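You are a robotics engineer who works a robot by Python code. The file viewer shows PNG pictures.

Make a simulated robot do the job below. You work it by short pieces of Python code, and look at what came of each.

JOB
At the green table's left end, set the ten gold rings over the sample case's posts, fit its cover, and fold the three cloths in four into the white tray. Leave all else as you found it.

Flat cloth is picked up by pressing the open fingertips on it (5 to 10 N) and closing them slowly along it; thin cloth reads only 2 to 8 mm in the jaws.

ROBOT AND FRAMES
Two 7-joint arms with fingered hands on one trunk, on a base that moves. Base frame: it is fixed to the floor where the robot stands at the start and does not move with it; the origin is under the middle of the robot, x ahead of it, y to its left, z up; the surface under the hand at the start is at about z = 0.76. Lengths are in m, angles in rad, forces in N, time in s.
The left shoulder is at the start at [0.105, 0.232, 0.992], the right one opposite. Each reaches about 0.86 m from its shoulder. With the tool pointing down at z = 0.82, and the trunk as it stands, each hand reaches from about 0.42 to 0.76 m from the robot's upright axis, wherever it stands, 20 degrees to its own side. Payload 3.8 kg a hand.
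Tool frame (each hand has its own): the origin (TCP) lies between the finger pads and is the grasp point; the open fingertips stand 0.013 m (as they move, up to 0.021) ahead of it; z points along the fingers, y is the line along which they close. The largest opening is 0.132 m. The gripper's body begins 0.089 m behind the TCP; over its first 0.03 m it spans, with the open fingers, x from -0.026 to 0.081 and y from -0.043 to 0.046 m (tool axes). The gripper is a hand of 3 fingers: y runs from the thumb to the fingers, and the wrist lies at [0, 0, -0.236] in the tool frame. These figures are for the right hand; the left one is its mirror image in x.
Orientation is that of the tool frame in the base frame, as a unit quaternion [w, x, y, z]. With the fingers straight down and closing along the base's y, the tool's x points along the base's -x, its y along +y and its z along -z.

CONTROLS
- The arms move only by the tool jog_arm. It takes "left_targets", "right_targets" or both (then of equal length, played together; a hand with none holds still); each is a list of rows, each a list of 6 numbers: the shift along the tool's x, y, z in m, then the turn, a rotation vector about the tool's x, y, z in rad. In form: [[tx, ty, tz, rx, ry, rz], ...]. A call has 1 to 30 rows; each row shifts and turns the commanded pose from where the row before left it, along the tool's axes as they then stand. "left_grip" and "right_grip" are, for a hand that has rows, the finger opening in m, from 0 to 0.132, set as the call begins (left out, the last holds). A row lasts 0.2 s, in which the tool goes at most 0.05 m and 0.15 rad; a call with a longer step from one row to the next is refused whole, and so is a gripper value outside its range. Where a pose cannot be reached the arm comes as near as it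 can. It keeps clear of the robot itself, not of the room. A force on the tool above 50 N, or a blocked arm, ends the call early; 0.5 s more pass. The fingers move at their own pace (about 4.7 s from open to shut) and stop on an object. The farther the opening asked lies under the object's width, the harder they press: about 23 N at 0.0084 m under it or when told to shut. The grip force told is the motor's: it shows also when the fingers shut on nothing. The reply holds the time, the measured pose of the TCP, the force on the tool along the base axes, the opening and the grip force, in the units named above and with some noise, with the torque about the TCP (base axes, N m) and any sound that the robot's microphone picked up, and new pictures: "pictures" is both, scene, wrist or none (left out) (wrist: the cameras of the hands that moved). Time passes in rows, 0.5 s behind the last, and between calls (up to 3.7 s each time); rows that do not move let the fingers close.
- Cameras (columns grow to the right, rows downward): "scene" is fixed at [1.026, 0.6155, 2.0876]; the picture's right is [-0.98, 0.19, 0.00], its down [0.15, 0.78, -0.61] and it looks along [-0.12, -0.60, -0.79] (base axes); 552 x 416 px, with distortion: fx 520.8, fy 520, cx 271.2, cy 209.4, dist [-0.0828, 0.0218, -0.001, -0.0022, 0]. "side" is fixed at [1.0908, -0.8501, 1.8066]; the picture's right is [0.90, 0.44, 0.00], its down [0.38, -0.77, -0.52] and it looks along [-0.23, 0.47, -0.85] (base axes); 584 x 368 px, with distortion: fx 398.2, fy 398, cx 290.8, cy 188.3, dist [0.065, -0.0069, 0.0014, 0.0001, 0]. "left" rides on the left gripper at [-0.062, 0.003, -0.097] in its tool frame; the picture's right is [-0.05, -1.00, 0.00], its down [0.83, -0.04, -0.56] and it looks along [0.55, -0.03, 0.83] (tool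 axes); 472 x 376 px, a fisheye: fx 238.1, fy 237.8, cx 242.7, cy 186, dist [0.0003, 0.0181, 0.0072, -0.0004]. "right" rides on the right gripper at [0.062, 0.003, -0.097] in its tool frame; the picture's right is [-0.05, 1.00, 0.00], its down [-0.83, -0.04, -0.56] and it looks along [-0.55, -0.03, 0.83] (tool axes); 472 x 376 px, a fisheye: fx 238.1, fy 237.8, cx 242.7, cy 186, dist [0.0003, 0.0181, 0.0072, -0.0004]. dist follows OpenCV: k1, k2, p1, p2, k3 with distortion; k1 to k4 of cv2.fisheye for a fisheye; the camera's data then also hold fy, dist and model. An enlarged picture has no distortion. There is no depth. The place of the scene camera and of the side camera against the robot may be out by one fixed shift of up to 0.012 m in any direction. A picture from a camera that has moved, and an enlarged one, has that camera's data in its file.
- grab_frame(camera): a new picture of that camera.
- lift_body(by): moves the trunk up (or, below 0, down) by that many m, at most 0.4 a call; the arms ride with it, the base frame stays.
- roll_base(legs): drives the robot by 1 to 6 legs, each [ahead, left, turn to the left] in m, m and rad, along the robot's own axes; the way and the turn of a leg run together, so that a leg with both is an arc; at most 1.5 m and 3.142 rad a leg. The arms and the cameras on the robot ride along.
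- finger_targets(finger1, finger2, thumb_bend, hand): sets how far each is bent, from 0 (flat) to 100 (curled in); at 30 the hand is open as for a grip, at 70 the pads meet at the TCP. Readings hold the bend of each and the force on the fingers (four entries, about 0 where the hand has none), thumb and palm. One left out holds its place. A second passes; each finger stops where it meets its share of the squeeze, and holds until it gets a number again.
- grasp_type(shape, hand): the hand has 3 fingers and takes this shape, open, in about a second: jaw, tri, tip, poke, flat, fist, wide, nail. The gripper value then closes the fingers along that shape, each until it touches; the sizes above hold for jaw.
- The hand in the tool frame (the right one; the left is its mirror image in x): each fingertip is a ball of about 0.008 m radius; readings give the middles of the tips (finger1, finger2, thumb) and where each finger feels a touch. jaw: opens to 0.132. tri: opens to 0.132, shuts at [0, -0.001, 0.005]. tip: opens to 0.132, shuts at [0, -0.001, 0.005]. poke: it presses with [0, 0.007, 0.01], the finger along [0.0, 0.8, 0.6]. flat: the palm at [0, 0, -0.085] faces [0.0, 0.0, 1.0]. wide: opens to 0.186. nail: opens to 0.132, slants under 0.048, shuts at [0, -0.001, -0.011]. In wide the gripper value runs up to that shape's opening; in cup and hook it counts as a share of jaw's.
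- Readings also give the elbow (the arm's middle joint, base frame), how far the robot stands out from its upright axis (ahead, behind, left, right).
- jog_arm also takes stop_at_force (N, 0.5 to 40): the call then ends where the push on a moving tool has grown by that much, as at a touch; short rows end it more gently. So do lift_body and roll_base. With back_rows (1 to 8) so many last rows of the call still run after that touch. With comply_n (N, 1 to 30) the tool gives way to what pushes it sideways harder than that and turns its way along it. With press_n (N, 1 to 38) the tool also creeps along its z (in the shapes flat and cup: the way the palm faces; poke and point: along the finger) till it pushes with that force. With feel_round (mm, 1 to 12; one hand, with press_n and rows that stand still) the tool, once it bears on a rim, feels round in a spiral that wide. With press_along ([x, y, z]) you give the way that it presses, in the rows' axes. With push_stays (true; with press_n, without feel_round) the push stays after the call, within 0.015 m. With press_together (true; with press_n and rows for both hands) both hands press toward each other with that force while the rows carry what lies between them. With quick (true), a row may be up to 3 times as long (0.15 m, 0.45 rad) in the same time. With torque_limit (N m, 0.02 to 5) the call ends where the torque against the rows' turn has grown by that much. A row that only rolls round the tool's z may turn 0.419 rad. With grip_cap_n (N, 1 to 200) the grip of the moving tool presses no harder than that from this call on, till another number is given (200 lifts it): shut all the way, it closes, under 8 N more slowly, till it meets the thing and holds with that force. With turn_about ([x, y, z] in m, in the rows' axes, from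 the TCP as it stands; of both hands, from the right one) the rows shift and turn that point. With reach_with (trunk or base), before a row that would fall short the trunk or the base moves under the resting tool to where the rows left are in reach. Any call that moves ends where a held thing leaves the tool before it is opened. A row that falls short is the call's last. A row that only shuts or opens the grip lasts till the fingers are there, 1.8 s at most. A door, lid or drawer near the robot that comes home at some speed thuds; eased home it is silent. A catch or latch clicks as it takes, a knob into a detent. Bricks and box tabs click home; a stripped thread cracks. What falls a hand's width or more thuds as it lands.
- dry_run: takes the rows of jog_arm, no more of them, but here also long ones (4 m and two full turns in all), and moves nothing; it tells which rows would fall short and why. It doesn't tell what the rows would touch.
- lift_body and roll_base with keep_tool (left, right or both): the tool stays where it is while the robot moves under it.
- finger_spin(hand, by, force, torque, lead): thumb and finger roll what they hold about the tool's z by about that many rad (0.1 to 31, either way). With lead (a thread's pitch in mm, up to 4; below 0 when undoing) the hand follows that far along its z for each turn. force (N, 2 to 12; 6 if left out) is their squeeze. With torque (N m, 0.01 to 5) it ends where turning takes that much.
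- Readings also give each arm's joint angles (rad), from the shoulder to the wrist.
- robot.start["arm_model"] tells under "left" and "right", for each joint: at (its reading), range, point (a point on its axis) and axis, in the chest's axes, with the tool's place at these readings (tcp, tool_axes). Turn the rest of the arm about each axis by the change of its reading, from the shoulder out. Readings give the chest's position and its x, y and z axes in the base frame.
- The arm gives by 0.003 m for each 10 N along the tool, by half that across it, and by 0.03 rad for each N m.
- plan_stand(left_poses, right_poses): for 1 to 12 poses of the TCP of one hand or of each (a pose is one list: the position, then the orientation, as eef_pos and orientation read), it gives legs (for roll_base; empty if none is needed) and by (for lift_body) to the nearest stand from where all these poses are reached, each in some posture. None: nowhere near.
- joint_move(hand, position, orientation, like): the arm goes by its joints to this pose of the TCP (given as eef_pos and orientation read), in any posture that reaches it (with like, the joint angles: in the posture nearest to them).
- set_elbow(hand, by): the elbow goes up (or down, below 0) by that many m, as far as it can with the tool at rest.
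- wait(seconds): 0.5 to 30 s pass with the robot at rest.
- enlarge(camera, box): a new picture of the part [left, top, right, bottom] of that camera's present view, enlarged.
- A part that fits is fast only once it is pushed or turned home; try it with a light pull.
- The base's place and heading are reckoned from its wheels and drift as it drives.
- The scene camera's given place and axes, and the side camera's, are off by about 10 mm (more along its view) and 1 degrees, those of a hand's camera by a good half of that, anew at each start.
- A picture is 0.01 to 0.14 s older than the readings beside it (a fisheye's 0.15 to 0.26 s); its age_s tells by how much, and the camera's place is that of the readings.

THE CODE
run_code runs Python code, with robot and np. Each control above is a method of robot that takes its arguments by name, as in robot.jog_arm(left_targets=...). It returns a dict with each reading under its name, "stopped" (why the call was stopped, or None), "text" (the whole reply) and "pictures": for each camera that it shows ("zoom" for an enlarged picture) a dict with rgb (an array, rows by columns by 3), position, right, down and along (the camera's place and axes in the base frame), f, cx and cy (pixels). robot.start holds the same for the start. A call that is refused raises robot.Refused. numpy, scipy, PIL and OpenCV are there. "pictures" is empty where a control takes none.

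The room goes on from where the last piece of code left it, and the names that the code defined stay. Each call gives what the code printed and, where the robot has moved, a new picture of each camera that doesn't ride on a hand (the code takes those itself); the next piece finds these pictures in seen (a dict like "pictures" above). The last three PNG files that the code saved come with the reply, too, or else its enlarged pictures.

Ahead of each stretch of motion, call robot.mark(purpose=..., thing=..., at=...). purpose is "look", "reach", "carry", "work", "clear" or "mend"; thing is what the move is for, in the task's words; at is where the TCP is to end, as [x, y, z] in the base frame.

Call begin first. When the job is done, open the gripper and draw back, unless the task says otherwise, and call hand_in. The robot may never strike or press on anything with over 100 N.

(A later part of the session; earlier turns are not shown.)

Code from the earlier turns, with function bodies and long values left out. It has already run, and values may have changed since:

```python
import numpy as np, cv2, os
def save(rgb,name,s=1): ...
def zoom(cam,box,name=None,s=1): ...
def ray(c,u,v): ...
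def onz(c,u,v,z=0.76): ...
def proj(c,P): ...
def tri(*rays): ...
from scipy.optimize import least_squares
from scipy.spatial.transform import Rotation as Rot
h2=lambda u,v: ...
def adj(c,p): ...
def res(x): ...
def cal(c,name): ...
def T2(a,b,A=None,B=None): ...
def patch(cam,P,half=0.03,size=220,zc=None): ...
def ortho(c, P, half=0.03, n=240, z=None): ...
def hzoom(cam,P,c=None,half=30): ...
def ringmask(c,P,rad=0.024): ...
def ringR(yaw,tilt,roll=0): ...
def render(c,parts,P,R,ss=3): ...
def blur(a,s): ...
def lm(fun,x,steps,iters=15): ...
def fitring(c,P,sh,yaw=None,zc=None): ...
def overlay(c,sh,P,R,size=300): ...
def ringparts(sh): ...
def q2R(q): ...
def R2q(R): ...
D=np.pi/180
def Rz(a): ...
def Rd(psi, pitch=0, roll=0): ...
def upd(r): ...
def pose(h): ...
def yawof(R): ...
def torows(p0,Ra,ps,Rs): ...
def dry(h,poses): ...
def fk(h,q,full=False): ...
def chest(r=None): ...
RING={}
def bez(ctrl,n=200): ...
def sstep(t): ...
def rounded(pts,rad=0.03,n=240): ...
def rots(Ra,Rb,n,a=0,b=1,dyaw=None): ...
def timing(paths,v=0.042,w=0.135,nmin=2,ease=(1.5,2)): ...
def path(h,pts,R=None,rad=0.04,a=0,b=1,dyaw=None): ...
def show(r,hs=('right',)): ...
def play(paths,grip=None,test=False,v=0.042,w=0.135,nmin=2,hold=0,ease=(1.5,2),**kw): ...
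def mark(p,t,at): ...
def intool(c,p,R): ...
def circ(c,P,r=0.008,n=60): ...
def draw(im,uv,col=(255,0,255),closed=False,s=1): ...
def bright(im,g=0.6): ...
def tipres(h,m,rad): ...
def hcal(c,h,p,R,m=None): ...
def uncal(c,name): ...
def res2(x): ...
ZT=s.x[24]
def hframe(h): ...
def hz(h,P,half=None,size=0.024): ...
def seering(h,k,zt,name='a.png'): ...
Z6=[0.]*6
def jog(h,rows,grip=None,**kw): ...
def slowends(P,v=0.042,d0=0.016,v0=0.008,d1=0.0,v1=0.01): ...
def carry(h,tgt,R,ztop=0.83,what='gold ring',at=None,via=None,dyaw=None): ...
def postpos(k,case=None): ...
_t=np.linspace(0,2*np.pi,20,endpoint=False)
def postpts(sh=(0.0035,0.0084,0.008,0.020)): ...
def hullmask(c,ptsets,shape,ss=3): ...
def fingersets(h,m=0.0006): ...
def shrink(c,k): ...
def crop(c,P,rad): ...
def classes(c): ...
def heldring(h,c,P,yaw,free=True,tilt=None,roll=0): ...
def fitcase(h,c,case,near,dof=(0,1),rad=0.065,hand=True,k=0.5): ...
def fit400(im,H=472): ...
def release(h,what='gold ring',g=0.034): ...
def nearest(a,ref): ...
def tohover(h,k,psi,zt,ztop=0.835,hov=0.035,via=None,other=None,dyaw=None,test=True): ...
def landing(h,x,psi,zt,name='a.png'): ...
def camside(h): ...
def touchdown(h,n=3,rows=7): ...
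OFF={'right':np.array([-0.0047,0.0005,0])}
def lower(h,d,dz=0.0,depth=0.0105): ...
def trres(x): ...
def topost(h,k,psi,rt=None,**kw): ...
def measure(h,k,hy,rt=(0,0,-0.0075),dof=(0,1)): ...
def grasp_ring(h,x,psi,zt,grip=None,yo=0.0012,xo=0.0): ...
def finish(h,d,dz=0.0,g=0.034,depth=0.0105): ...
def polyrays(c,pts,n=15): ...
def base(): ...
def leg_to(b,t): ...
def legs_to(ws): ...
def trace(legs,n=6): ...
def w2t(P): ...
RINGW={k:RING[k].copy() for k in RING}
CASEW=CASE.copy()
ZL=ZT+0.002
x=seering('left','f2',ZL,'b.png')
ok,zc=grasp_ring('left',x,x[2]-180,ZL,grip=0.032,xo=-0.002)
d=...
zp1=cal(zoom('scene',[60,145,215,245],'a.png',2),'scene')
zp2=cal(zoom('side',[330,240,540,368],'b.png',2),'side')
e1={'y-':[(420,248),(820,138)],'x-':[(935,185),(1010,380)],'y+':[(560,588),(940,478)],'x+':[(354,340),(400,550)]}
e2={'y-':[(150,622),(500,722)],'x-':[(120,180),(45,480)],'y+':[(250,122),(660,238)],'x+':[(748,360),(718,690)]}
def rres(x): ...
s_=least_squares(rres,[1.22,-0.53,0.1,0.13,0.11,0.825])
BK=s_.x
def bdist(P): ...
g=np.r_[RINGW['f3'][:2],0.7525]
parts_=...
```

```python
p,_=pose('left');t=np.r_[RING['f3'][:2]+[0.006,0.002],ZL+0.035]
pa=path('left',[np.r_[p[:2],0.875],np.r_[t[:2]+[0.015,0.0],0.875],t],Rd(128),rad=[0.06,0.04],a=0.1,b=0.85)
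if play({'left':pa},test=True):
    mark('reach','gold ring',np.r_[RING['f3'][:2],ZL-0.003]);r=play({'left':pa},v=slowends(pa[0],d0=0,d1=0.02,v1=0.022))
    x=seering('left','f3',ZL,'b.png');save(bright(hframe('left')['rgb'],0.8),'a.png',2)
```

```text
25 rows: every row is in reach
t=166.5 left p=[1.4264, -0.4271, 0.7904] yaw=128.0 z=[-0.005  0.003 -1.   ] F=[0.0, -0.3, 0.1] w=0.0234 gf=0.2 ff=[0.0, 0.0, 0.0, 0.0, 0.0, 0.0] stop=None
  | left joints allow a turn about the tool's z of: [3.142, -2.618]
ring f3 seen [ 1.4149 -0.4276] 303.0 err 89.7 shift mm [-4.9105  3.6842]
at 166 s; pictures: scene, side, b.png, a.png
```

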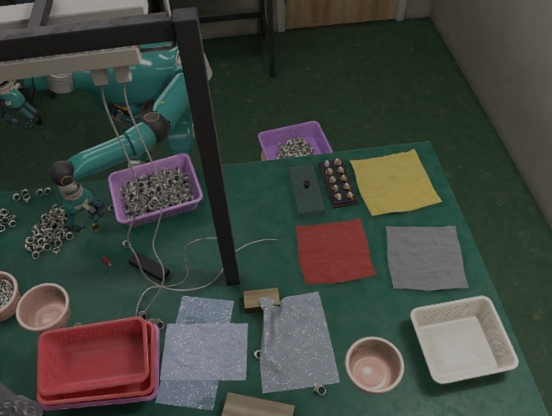

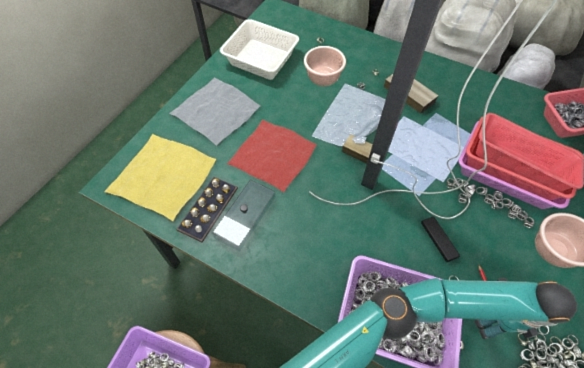

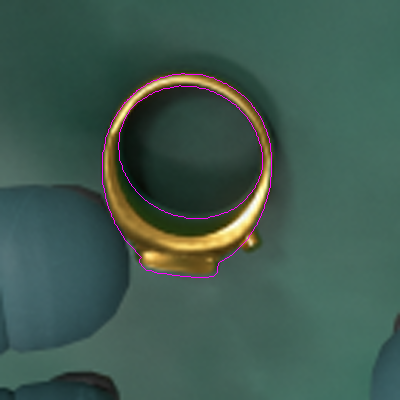

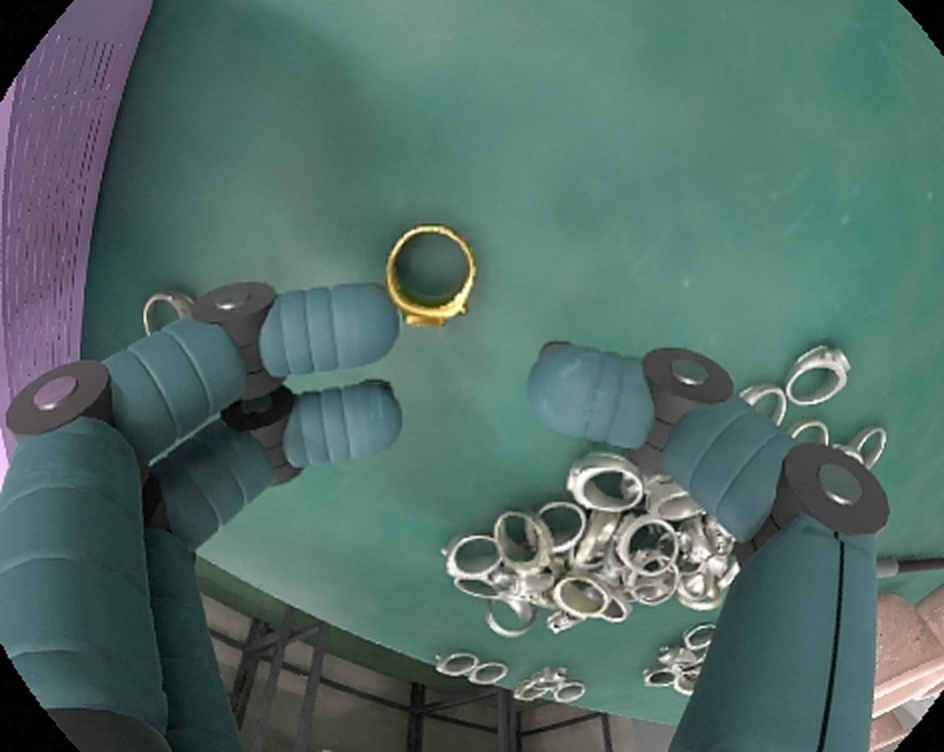

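```python
ok,zc=grasp_ring('left',x,126,ZL,grip=0.030,xo=-0.002)
if ok:
    p,_=pose('left');R=Rd(134.6);t=postpos('f0')+OFF['left']+[0.0005,0,0.0125]-R@np.array([-0.001,-0.0003,0])
    pa=path('left',[p+[0,0,0.015],np.r_[p[:2]+[0.014,0.002],0.88],np.r_[t[:2],0.87],t],R,rad=[0.01,0.04,0.06],a=0.15,b=0.9)
    if play({'left':pa},test=True):
        mark('carry','gold ring',t-[0,0,0.023]);r=play({'left':pa},v=slowends(pa[0],v=0.046),ease=(0.6,2))
        d=measure('left','f0',312)
```

```text
t=167.5 left p=[1.4165, -0.4285, 0.7584] yaw=126.1 z=[ 0.003  0.001 -1.   ] F=[-0.2, -0.1, 0.2] w=0.028 gf=0.1 ff=[0.0, 0.0, 0.1, 0.0, 0.1, 0.0] stop=None
  | left joints allow a turn about the tool's z of: [3.142, -2.618]
t=169.1 left p=[1.4165, -0.4285, 0.755] yaw=126.1 z=[ 0.003  0.001 -1.   ] F=[-0.9, 0.0, 2.4] w=0.0298 gf=0.1 ff=[0.3, 1.9, 0.0, 0.0, 0.0, 0.0] stop=None
  | left joints allow a turn about the tool's z of: [3.142, -2.618]
before closing, ring in tool [-1.1393  1.2585 -7.5044] [302.6544  12.2869   1.1868] 96.21191751247753
t=170.9 left p=[1.416, -0.429, 0.7546] yaw=126.3 z=[ 0.004 -0.    -1.   ] F=[-1.3, -0.5, 2.1] w=0.0169 gf=4.8 ff=[2.5, 3.2, 0.0, 0.1, 3.9, 0.1] stop=None
  | left joints allow a turn about the tool's z of: [3.142, -2.618]
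table z 0.758 tips [[-0.0116, 0.0147, -0.0118], [0.0123, 0.0162, -0.0106], [-0.0001, -0.0176, -0.0119]]
25 rows: every row is in reach
t=176.4 left p=[0.6398, -0.5145, 0.8064] yaw=134.4 z=[ 0. -0. -1.] F=[-0.5, -0.5, -0.1] w=0.016 gf=5.1 ff=[1.6, 2.5, 0.0, 0.1, 3.6, 0.0] stop=None
  | left joints allow a turn about the tool's z of: [1.92, -4.014]
held ring in tool mm [-1.103  -0.7606 -7.5   ] yaw,tilt,roll [312.9277  16.6477   2.9521] 143
hand: case shift [  7.7895 -11.2131   2.6      0.    ] 58 ring-post [1.125  3.8516]
at 176 s; pictures: scene, side, b.png, a.png
```

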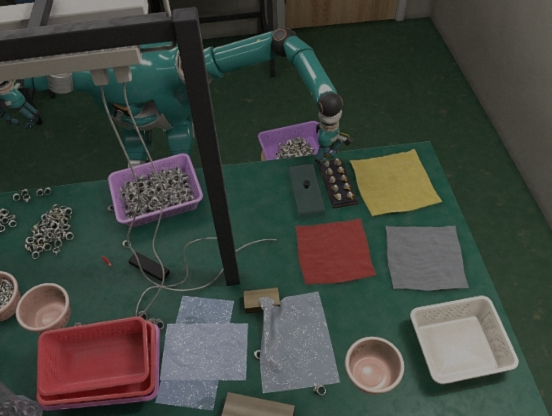

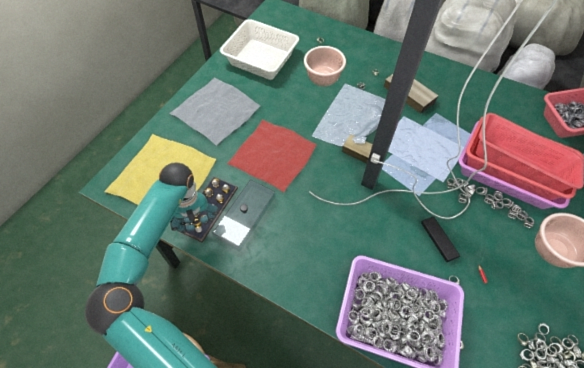

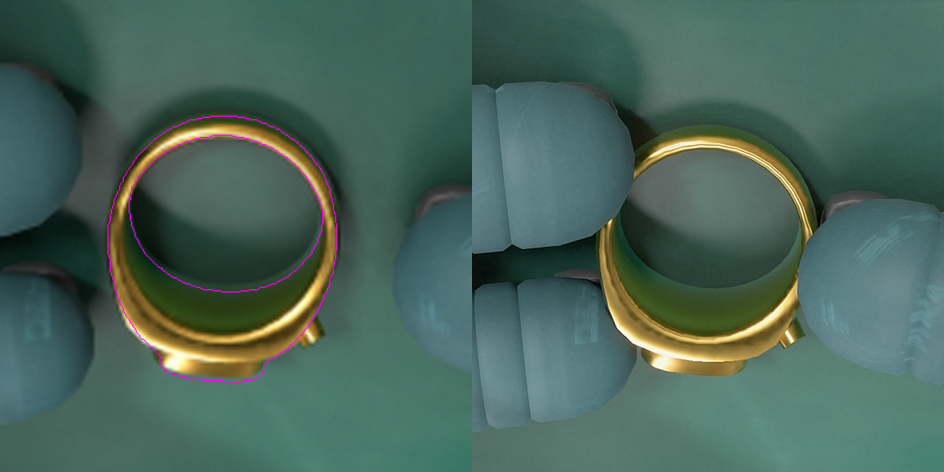

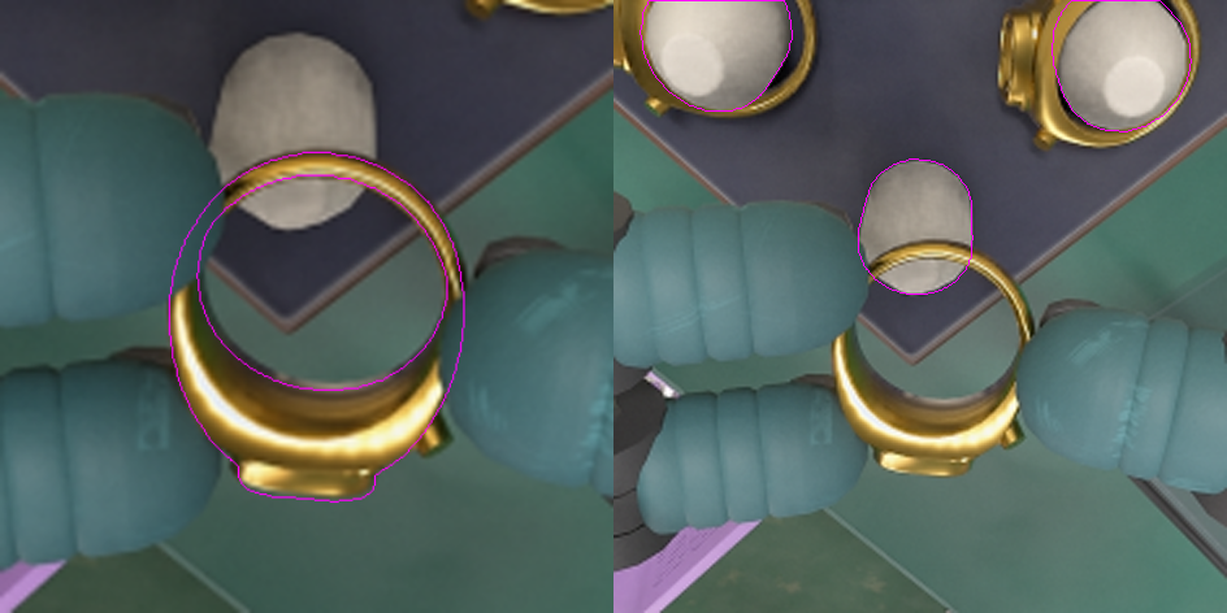

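```python
finish('left',d,g=0.024,depth=0.0085)
zs2=cal(zoom('scene',[280,148,372,218],'a.png',2),'scene');zd2=cal(zoom('side',[180,176,278,250],'b.png',2),'side')
```

```text
t=178.0 left p=[0.639, -0.5175, 0.7811] yaw=134.4 z=[ 0. -0. -1.] F=[-0.3, -0.4, 0.0] w=0.0158 gf=4.0 ff=[0.9, 2.9, 0.1, 0.0, 3.5, 0.0] stop=None
  | left joints allow a turn about the tool's z of: [1.92, -4.014]
t=178.9 left p=[0.639, -0.5175, 0.7813] yaw=134.4 z=[ 0. -0. -1.] F=[-0.2, -0.4, 0.1] w=0.0218 gf=0.1 ff=[0.0, 0.0, 0.0, 0.0, 0.0, 0.0] stop=None
  | left joints allow a turn about the tool's z of: [1.92, -4.014]
at 179 s; pictures: scene, side, c.png, a.png, b.png
```

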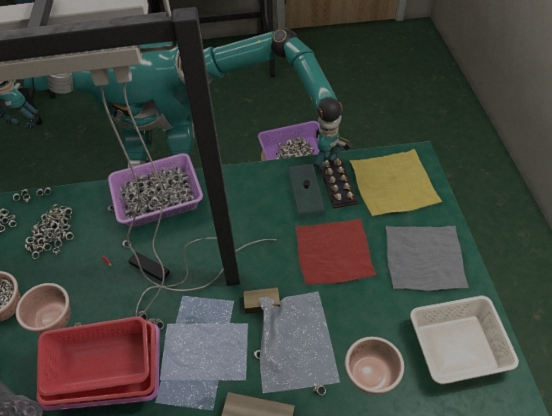

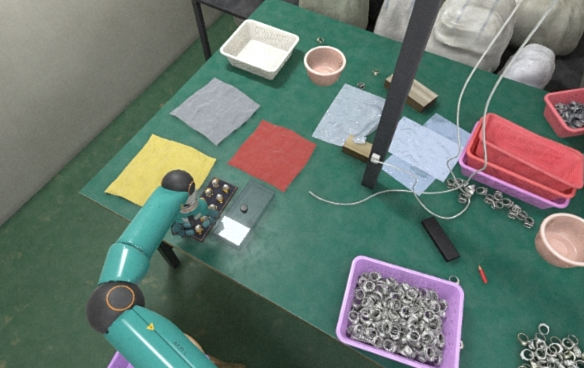

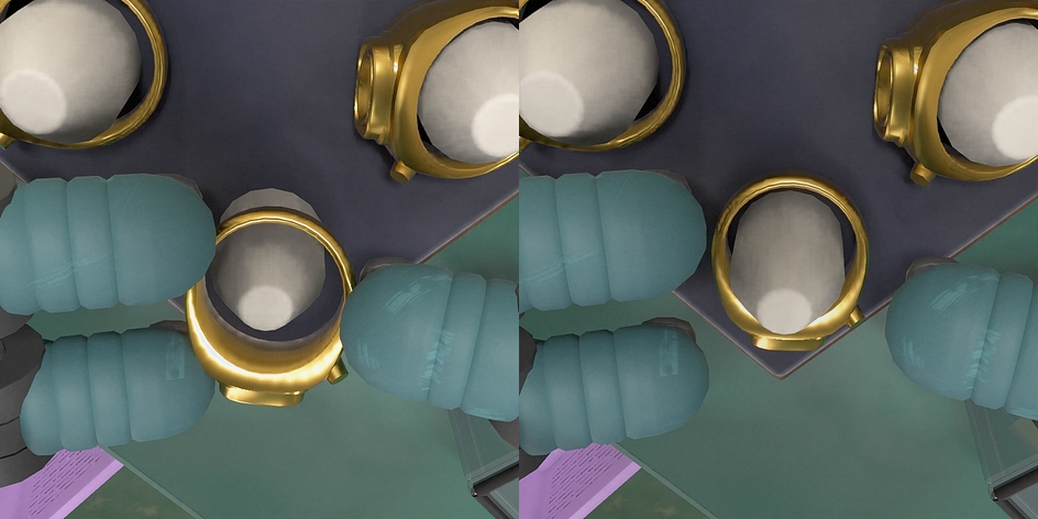

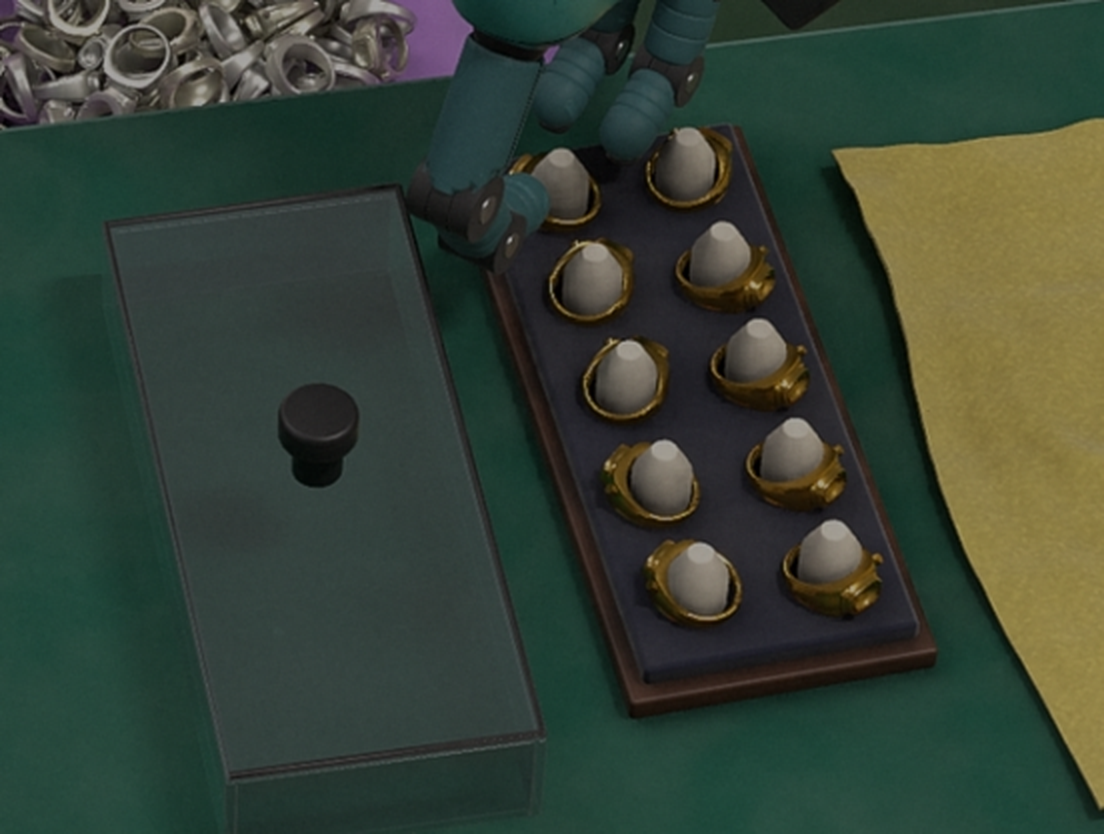

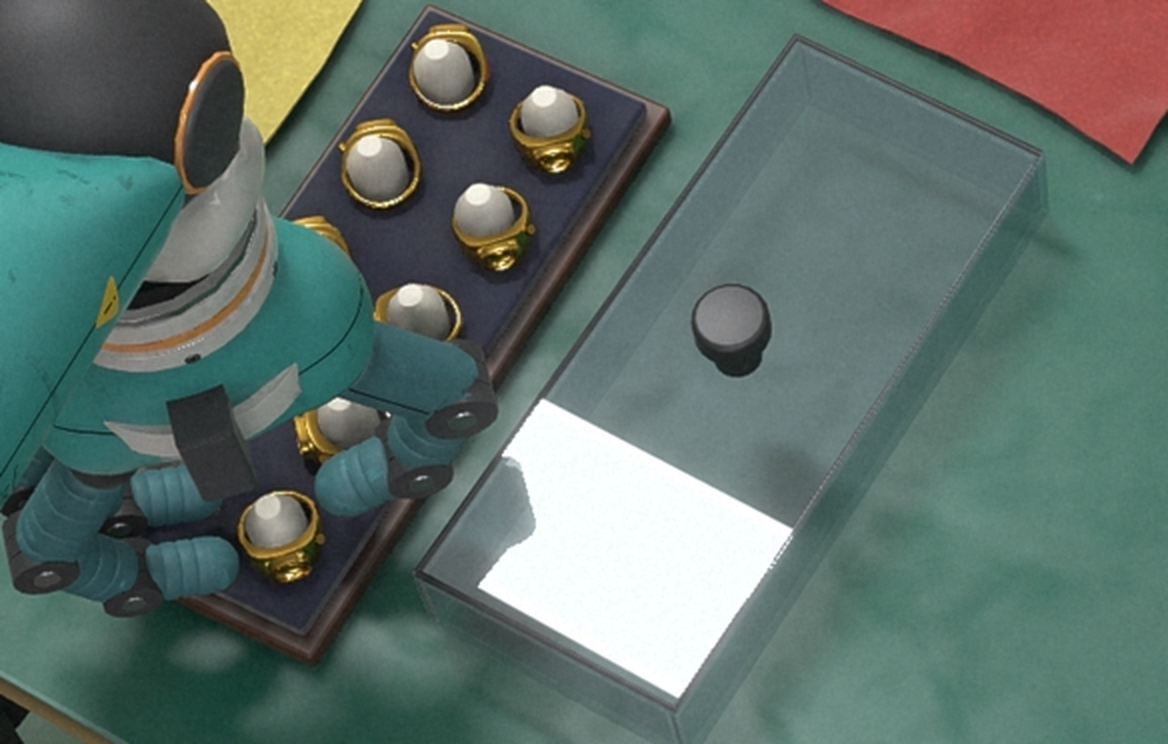

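```python
def rectfit(items,x0,fix=None):
    # items: (cam,(sx,sy),uv at 2x); x: cx,cy,z,yaw,hx,hy
    def f(x):
        r=[]
        for c,s,uv in items: r+=list(proj(c,x[:3]+Rz(x[3])@np.array([s[0]*x[4],s[1]*x[5],0]))[0]-h2(*uv))
        return r
    s=least_squares(f,x0,x_scale=0.001);return s.x,np.abs(s.fun).max()
COV,e=rectfit([(zs2,(-1,-1),(402,184)),(zs2,(1,-1),(105,221)),(zs2,(-1,1),(546,734)),(zs2,(1,1),(229,776)),(zd2,(-1,-1),(414,573)),(zd2,(1,-1),(676,712)),(zd2,(-1,1),(796,34)),(zd2,(1,1),(1044,152))],[0.74,-0.44,0.79,0,0.04,0.1]);print('cover',COV,COV[3]/D,e)
BAS,e=rectfit([(zs2,(-1,-1),(742,125)),(zs2,(-1,1),(936,648)),(zs2,(1,1),(631,703)),(zd2,(1,-1),(315,657)),(zd2,(-1,1),(429,5)),(zd2,(1,1),(670,108))],[0.63,-0.46,0.765,0,0.04,0.1]);print('base',BAS,BAS[3]/D,e)
PAD,e=rectfit([(zs2,(-1,-1),(733,124)),(zs2,(-1,1),(919,622)),(zs2,(1,1),(645,671)),(zd2,(1,-1),(303,631)),(zd2,(-1,1),(431,9)),(zd2,(1,1),(646,101))],[0.63,-0.46,0.77,0,0.04,0.1]);print('pad',PAD,PAD[3]/D,e)
KN,e=T2((318,409),(731,313),zs2,zd2);print('knob top',KN,e,'dia',np.linalg.norm(onz(zs2,*h2(278,420),KN[2])-onz(zs2,*h2(360,420),KN[2])),'stem',np.linalg.norm(onz(zs2,*h2(291,468),COV[2])-onz(zs2,*h2(343,468),COV[2])))
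print('posts',[T2(a,b,zs2,zd2)[0] for a,b in[((834,529),(437,48)),((797,427),(371,146)),((700,552),(545,97)),((665,448),(479,195)),((629,349),(412,297)),((562,157),(269,506))]],CASEW)
im=cv2.resize(bright(zs2['rgb'],0.7),None,fx=2,fy=2,interpolation=cv2.INTER_CUBIC)
for dz,rr in[(0,0.0115),(-0.009,0.0115),(-0.0245,0.0075)]:draw(im,proj(zs2,KN+np.stack([rr*np.cos(_t),rr*np.sin(_t),0*_t+dz],1)),closed=True,s=2)
save(im[340:520,240:400],'a.png',4)
zz=cal(zoom('scene',[295,190,341,224]),'scene');save(bright(zz['rgb'],0.6),'b.png',2)
save(hz('left',w2t(KN)+OFF['left'],90)['rgb'],'c.png',2)
```

```text
cover [ 0.7441 -0.4431  0.7912 -0.0544  0.0427  0.1003] -3.115776147164509 1.1895470137405937
base [ 0.631  -0.4659  0.7634 -0.009   0.0432  0.0998] -0.512908199676798 1.4166075041826502
pad [ 0.6308 -0.4662  0.7699 -0.0093  0.0386  0.0956] -0.5343942819624987 1.6452849487109802
knob top [ 0.7445 -0.4429  0.8169] [0.00033430570529093326, 0.0003343057052910498] dia 0.02214015039747444 stem 0.014235981257887038
posts [array([ 0.6128, -0.3913,  0.7911]), array([ 0.6124, -0.4287,  0.7906]), array([ 0.6502, -0.392 ,  0.7906]), array([ 0.6497, -0.4293,  0.7908]), array([ 0.6496, -0.4666,  0.7904]), array([ 0.6487, -0.5409,  0.7908])] [ 0.6312 -0.4671  0.791  -0.0072]
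at 179 s; pictures: a.png, b.png, c.png
```

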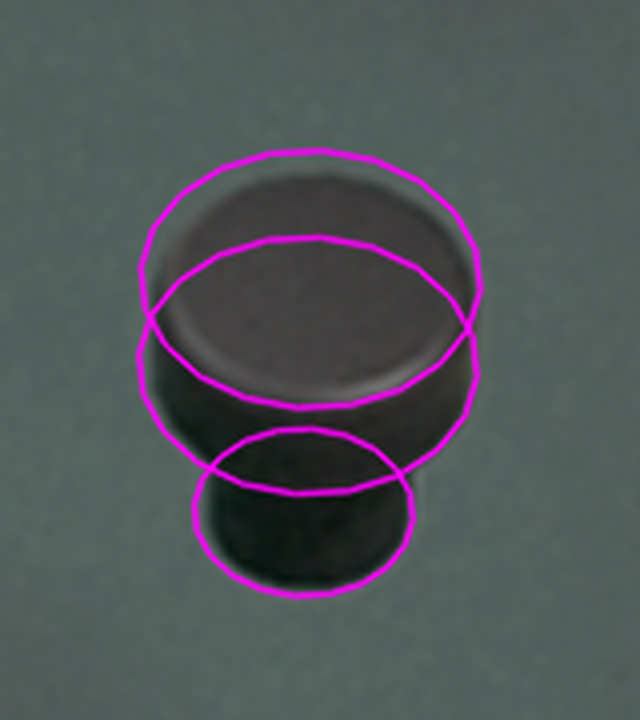

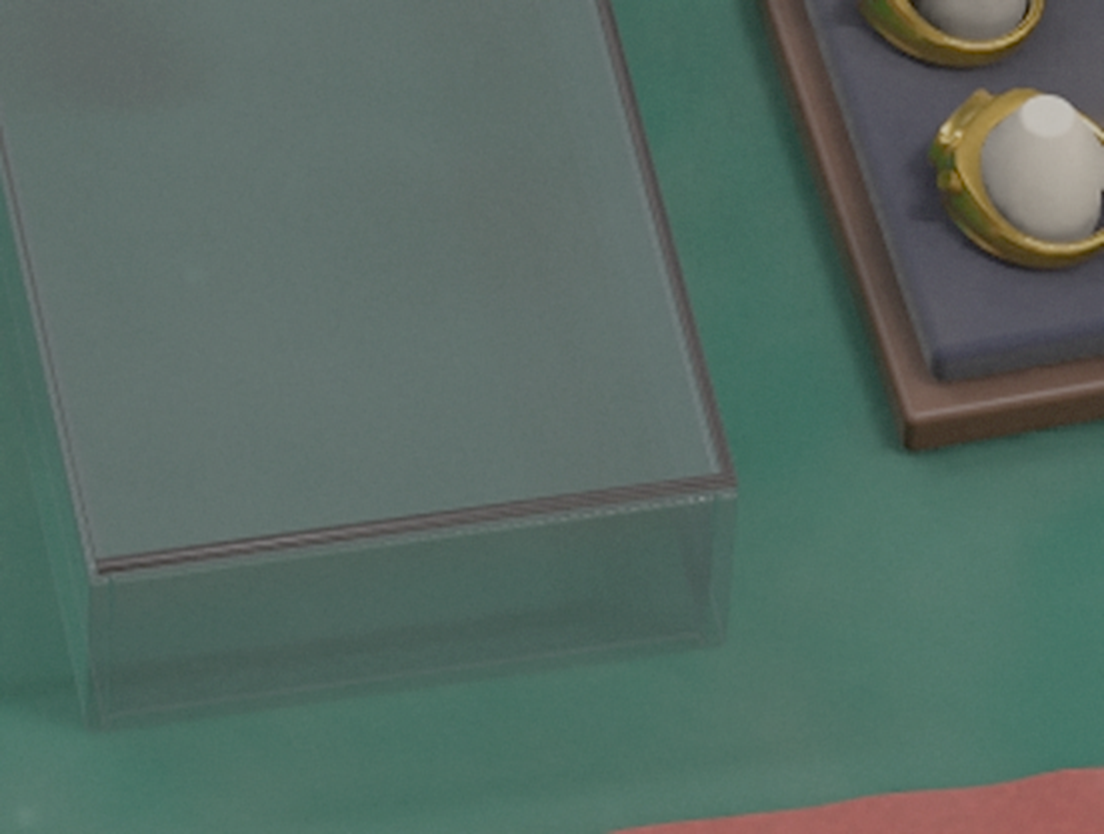

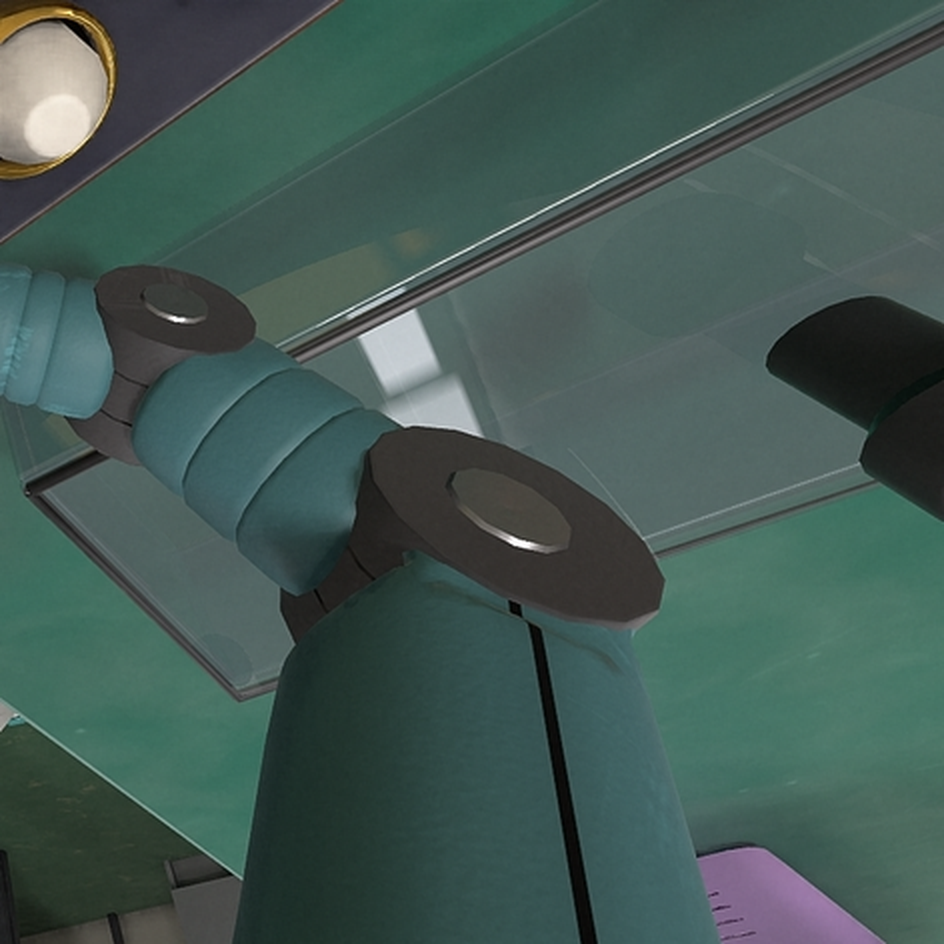

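```python
p,R=pose('left');kn=w2t(KN)+OFF['left'];t=np.r_[kn[:2],0.828]
mark('reach','cover',np.r_[kn[:2],0.8035])
r=play({'left':path('left',[np.r_[p[:2],0.845],np.r_[t[:2],0.845],t],Rd(134),rad=0.035)},v=0.03)
z=hz('left',kn,60);im=bright(z['rgb'],0.6).copy()
for dz,rr in[(-0.001,0.011),(-0.009,0.011),(-0.0255,0.007)]:draw(im,proj(z,kn+np.stack([rr*np.cos(_t),rr*np.sin(_t),0*_t+dz],1)),closed=True)
save(im,'a.png',2);zk=z
```

```text
t=181.1 left p=[0.7332, -0.4173, 0.8277] yaw=134.4 z=[-0.004 -0.    -1.   ] F=[-0.5, -0.1, 0.3] w=0.0223 gf=0.1 ff=[0.1, 0.0, 0.0, 0.0, 0.1, 0.1] stop=None
  | left joints allow a turn about the tool's z of: [2.269, -3.665]
at 181 s; pictures: scene, side, a.png
```

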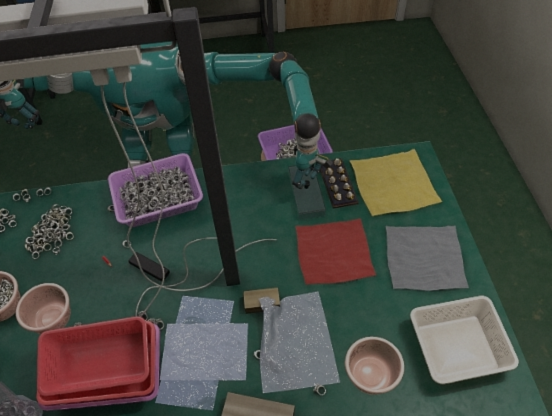

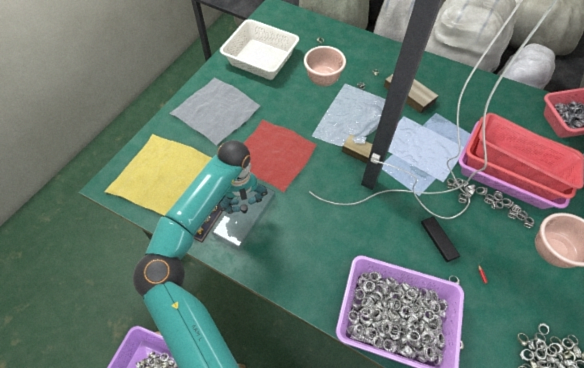

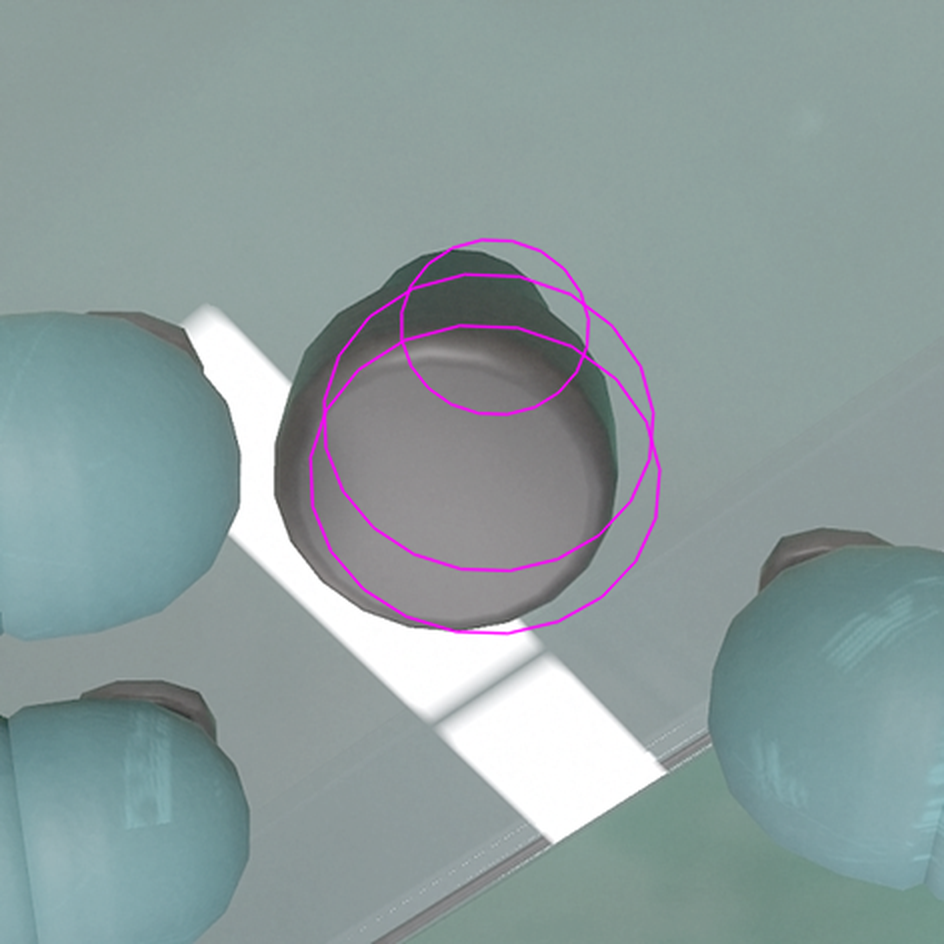

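```python
p,R=pose('left');kn2=kn+(onz(zk,*h2(446,479),kn[2]-0.001)-onz(zk,*h2(485,479),kn[2]-0.001));print(kn2)
R=Rd(134);g=np.r_[kn2[:2],kn[2]-0.0048-0.0115]-R@np.array([0,0.0015,0])
mark('reach','cover',g)
r=play({'left':path('left',[g+[0,0,0.018],g],R,rad=0.008)},v=0.006,grip={'left':0.032},ease=(2,1.5))
r=jog('left',[Z6]*3,grip=0.0,grip_cap_n=14);print(r['left_fingertips'],r.get('left_touch'))
zs3=cal(zoom('scene',[280,148,372,218],'a.png',2),'scene');zd3=cal(zoom('side',[180,176,278,250],'b.png',2),'side')
```

```text
[ 0.7321 -0.4188  0.8195]
t=182.6 left p=[0.7339, -0.4174, 0.8035] yaw=133.8 z=[ 0.006 -0.002 -1.   ] F=[-0.4, -0.2, 0.0] w=0.0307 gf=0.0 ff=[0.1, 0.0, 0.0, 0.0, 0.0, 0.0] stop=None
  | left joints allow a turn about the tool's z of: [2.269, -3.665]
t=184.6 left p=[0.7339, -0.4174, 0.8033] yaw=133.8 z=[ 0.006 -0.002 -1.   ] F=[-0.6, -0.1, 0.3] w=0.012 gf=9.8 ff=[3.3, 4.0, 0.0, 0.0, 7.2, 0.0] stop=None
  | left joints allow a turn about the tool's z of: [2.269, -3.665]
[[-0.0117, 0.0118, -0.0111], [0.0125, 0.013, -0.0106], [0.0, -0.0155, -0.0116]] [[-0.0073, 0.0079, -0.011], [0.0083, 0.0078, -0.0102], [-0.0001, -0.0087, -0.0125]]
at 185 s; pictures: scene, side, a.png, b.png
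```

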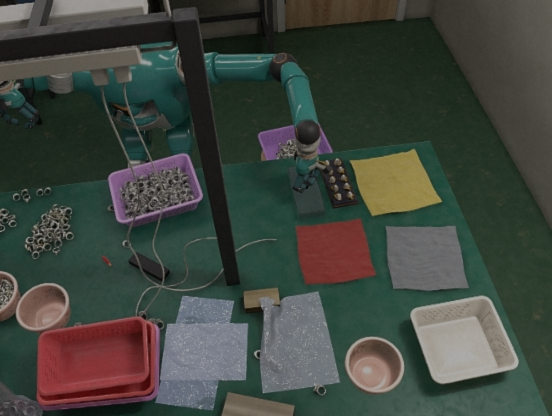

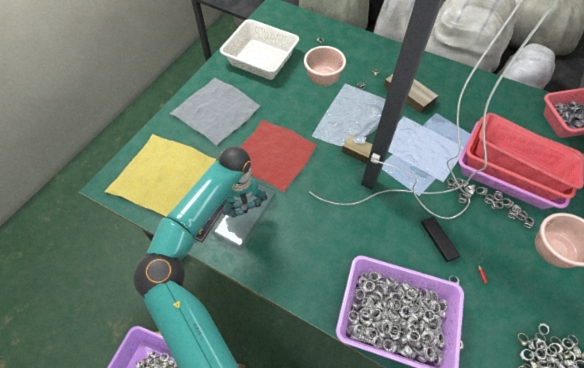

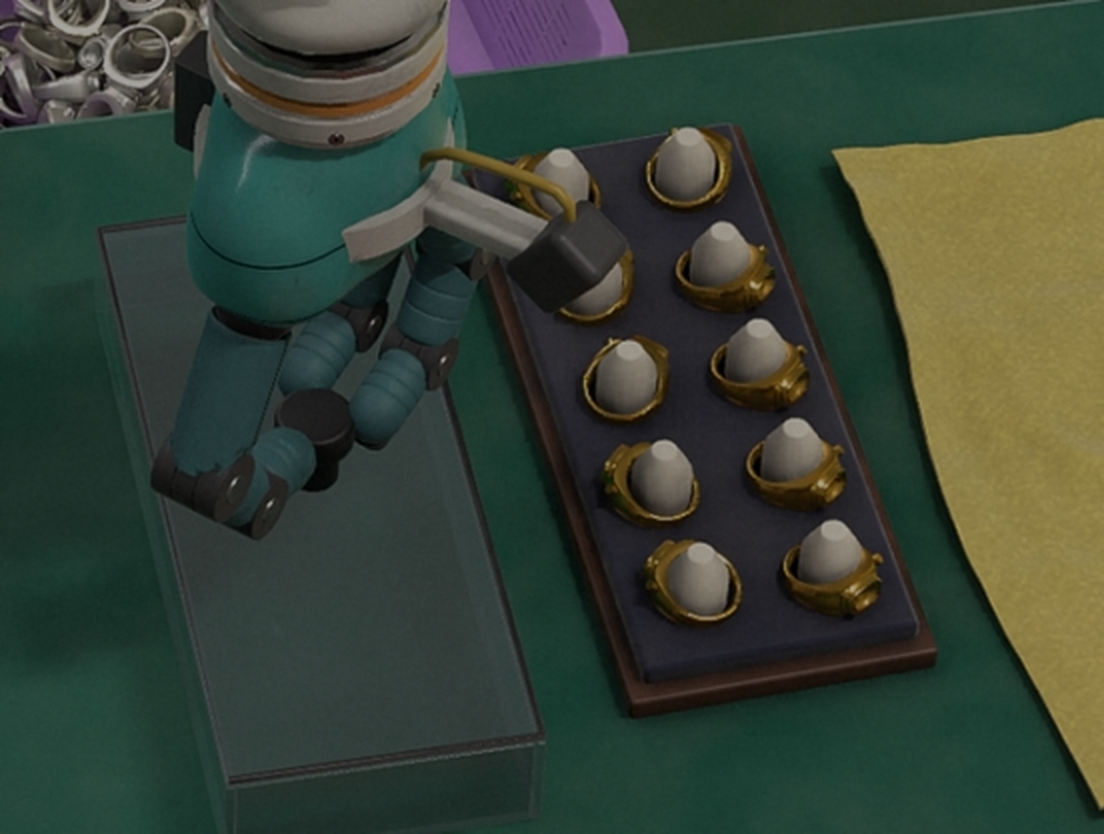

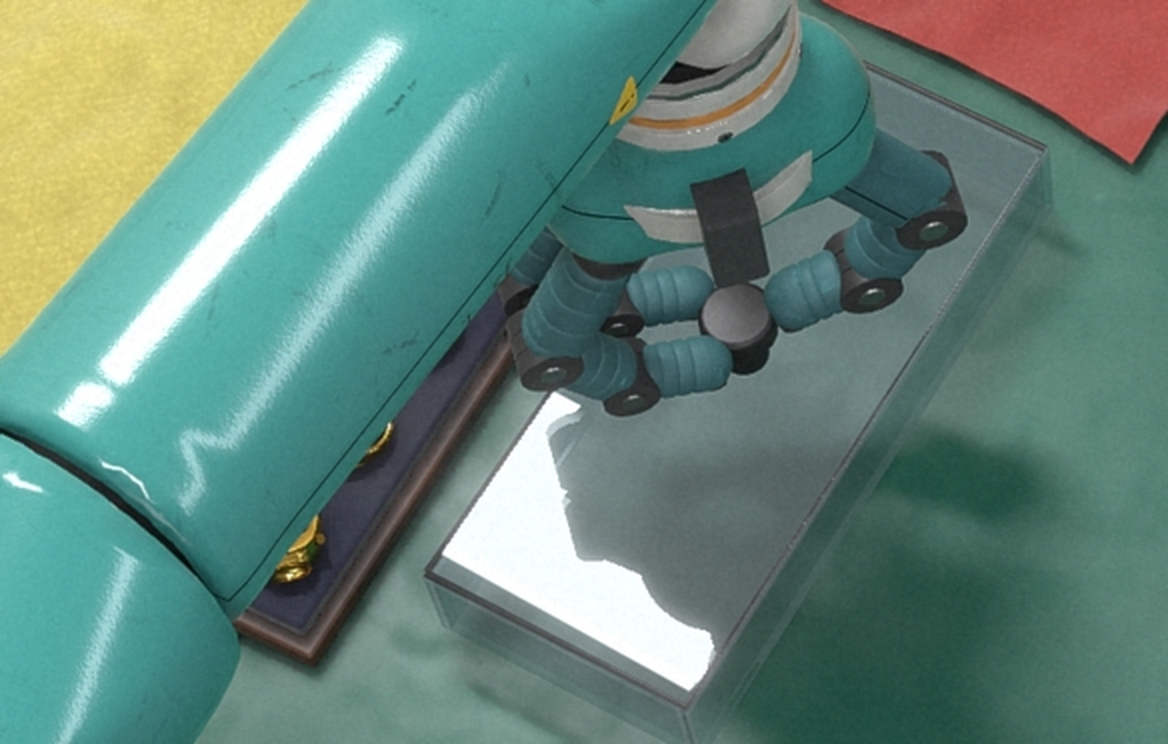

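```python
def coverfit(items,x0,tiltsig=0.02):
    def f(x):
        r=[];Rm=Rot.from_euler('ZYX',[x[3],x[4],x[5]]).as_matrix()
        for c,s,uv in items: r+=list((proj(c,x[:3]+Rm@np.array([s[0]*COV[4],s[1]*COV[5],s[2] if len(s)>2 else 0]))[0]-h2(*uv))/0.8)
        return r+[x[4]/tiltsig,x[5]/tiltsig]
    s=least_squares(f,x0,x_scale=0.001);return s.x,np.abs(s.fun).max()
C1,e=coverfit([(zs3,(1,-1),(97,229)),(zs3,(-1,1),(546,738)),(zs3,(1,1),(229,780)),(zd3,(-1,-1),(424,573)),(zd3,(1,-1),(689,708)),(zd3,(1,1),(1050,147))],np.r_[COV[:4],0,0]);print(C1,C1[3:]/D,e)
GOAL=np.array([0.6309,-0.4662,BAS[2]+COV[2]-ZT,-0.009]);print(GOAL)
p,R=pose('left');ctr=p+R@np.array([0,0.002,0]);dy=GOAL[3]-C1[3];R2=Rz(dy)@R
t=ctr+np.r_[GOAL[:2]-C1[:2],0.022]-R2@np.array([0,0.002,0])+[0.001,0,0]
pa=path('left',[p+[0,0,0.055],np.r_[t[:2],p[2]+0.055],t],R2,rad=[0.022,0.015],a=0.2,b=0.7)
mark('carry','cover',t-[0,0,0.014]);r=play({'left':pa},v=slowends(pa[0],v=0.022,d0=0.01,d1=0.02,v1=0.01),ease=(1,2))
zs3=cal(zoom('scene',[305,142,397,212],'a.png',2),'scene');zd3=cal(zoom('side',[160,166,258,240],'b.png',2),'side')
save(bright(hframe('left')['rgb'],0.8),'c.png',2)
```

```text
[ 0.7457 -0.4414  0.7914 -0.0427 -0.0076  0.0033] [-2.4444 -0.4334  0.1898] 1.521184235293429
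[ 0.6309 -0.4662  0.799  -0.009 ]
t=187.5 left p=[0.6192, -0.4422, 0.8258] yaw=135.7 z=[ 0.001 -0.007 -1.   ] F=[-0.4, -0.4, -1.1] w=0.0104 gf=13.5 ff=[5.9, 6.9, 0.0, 0.0, 11.7, 0.0] stop=None
  | left joints allow a turn about the tool's z of: [1.92, -4.014]
at 188 s; pictures: scene, side, a.png, b.png, c.png
```

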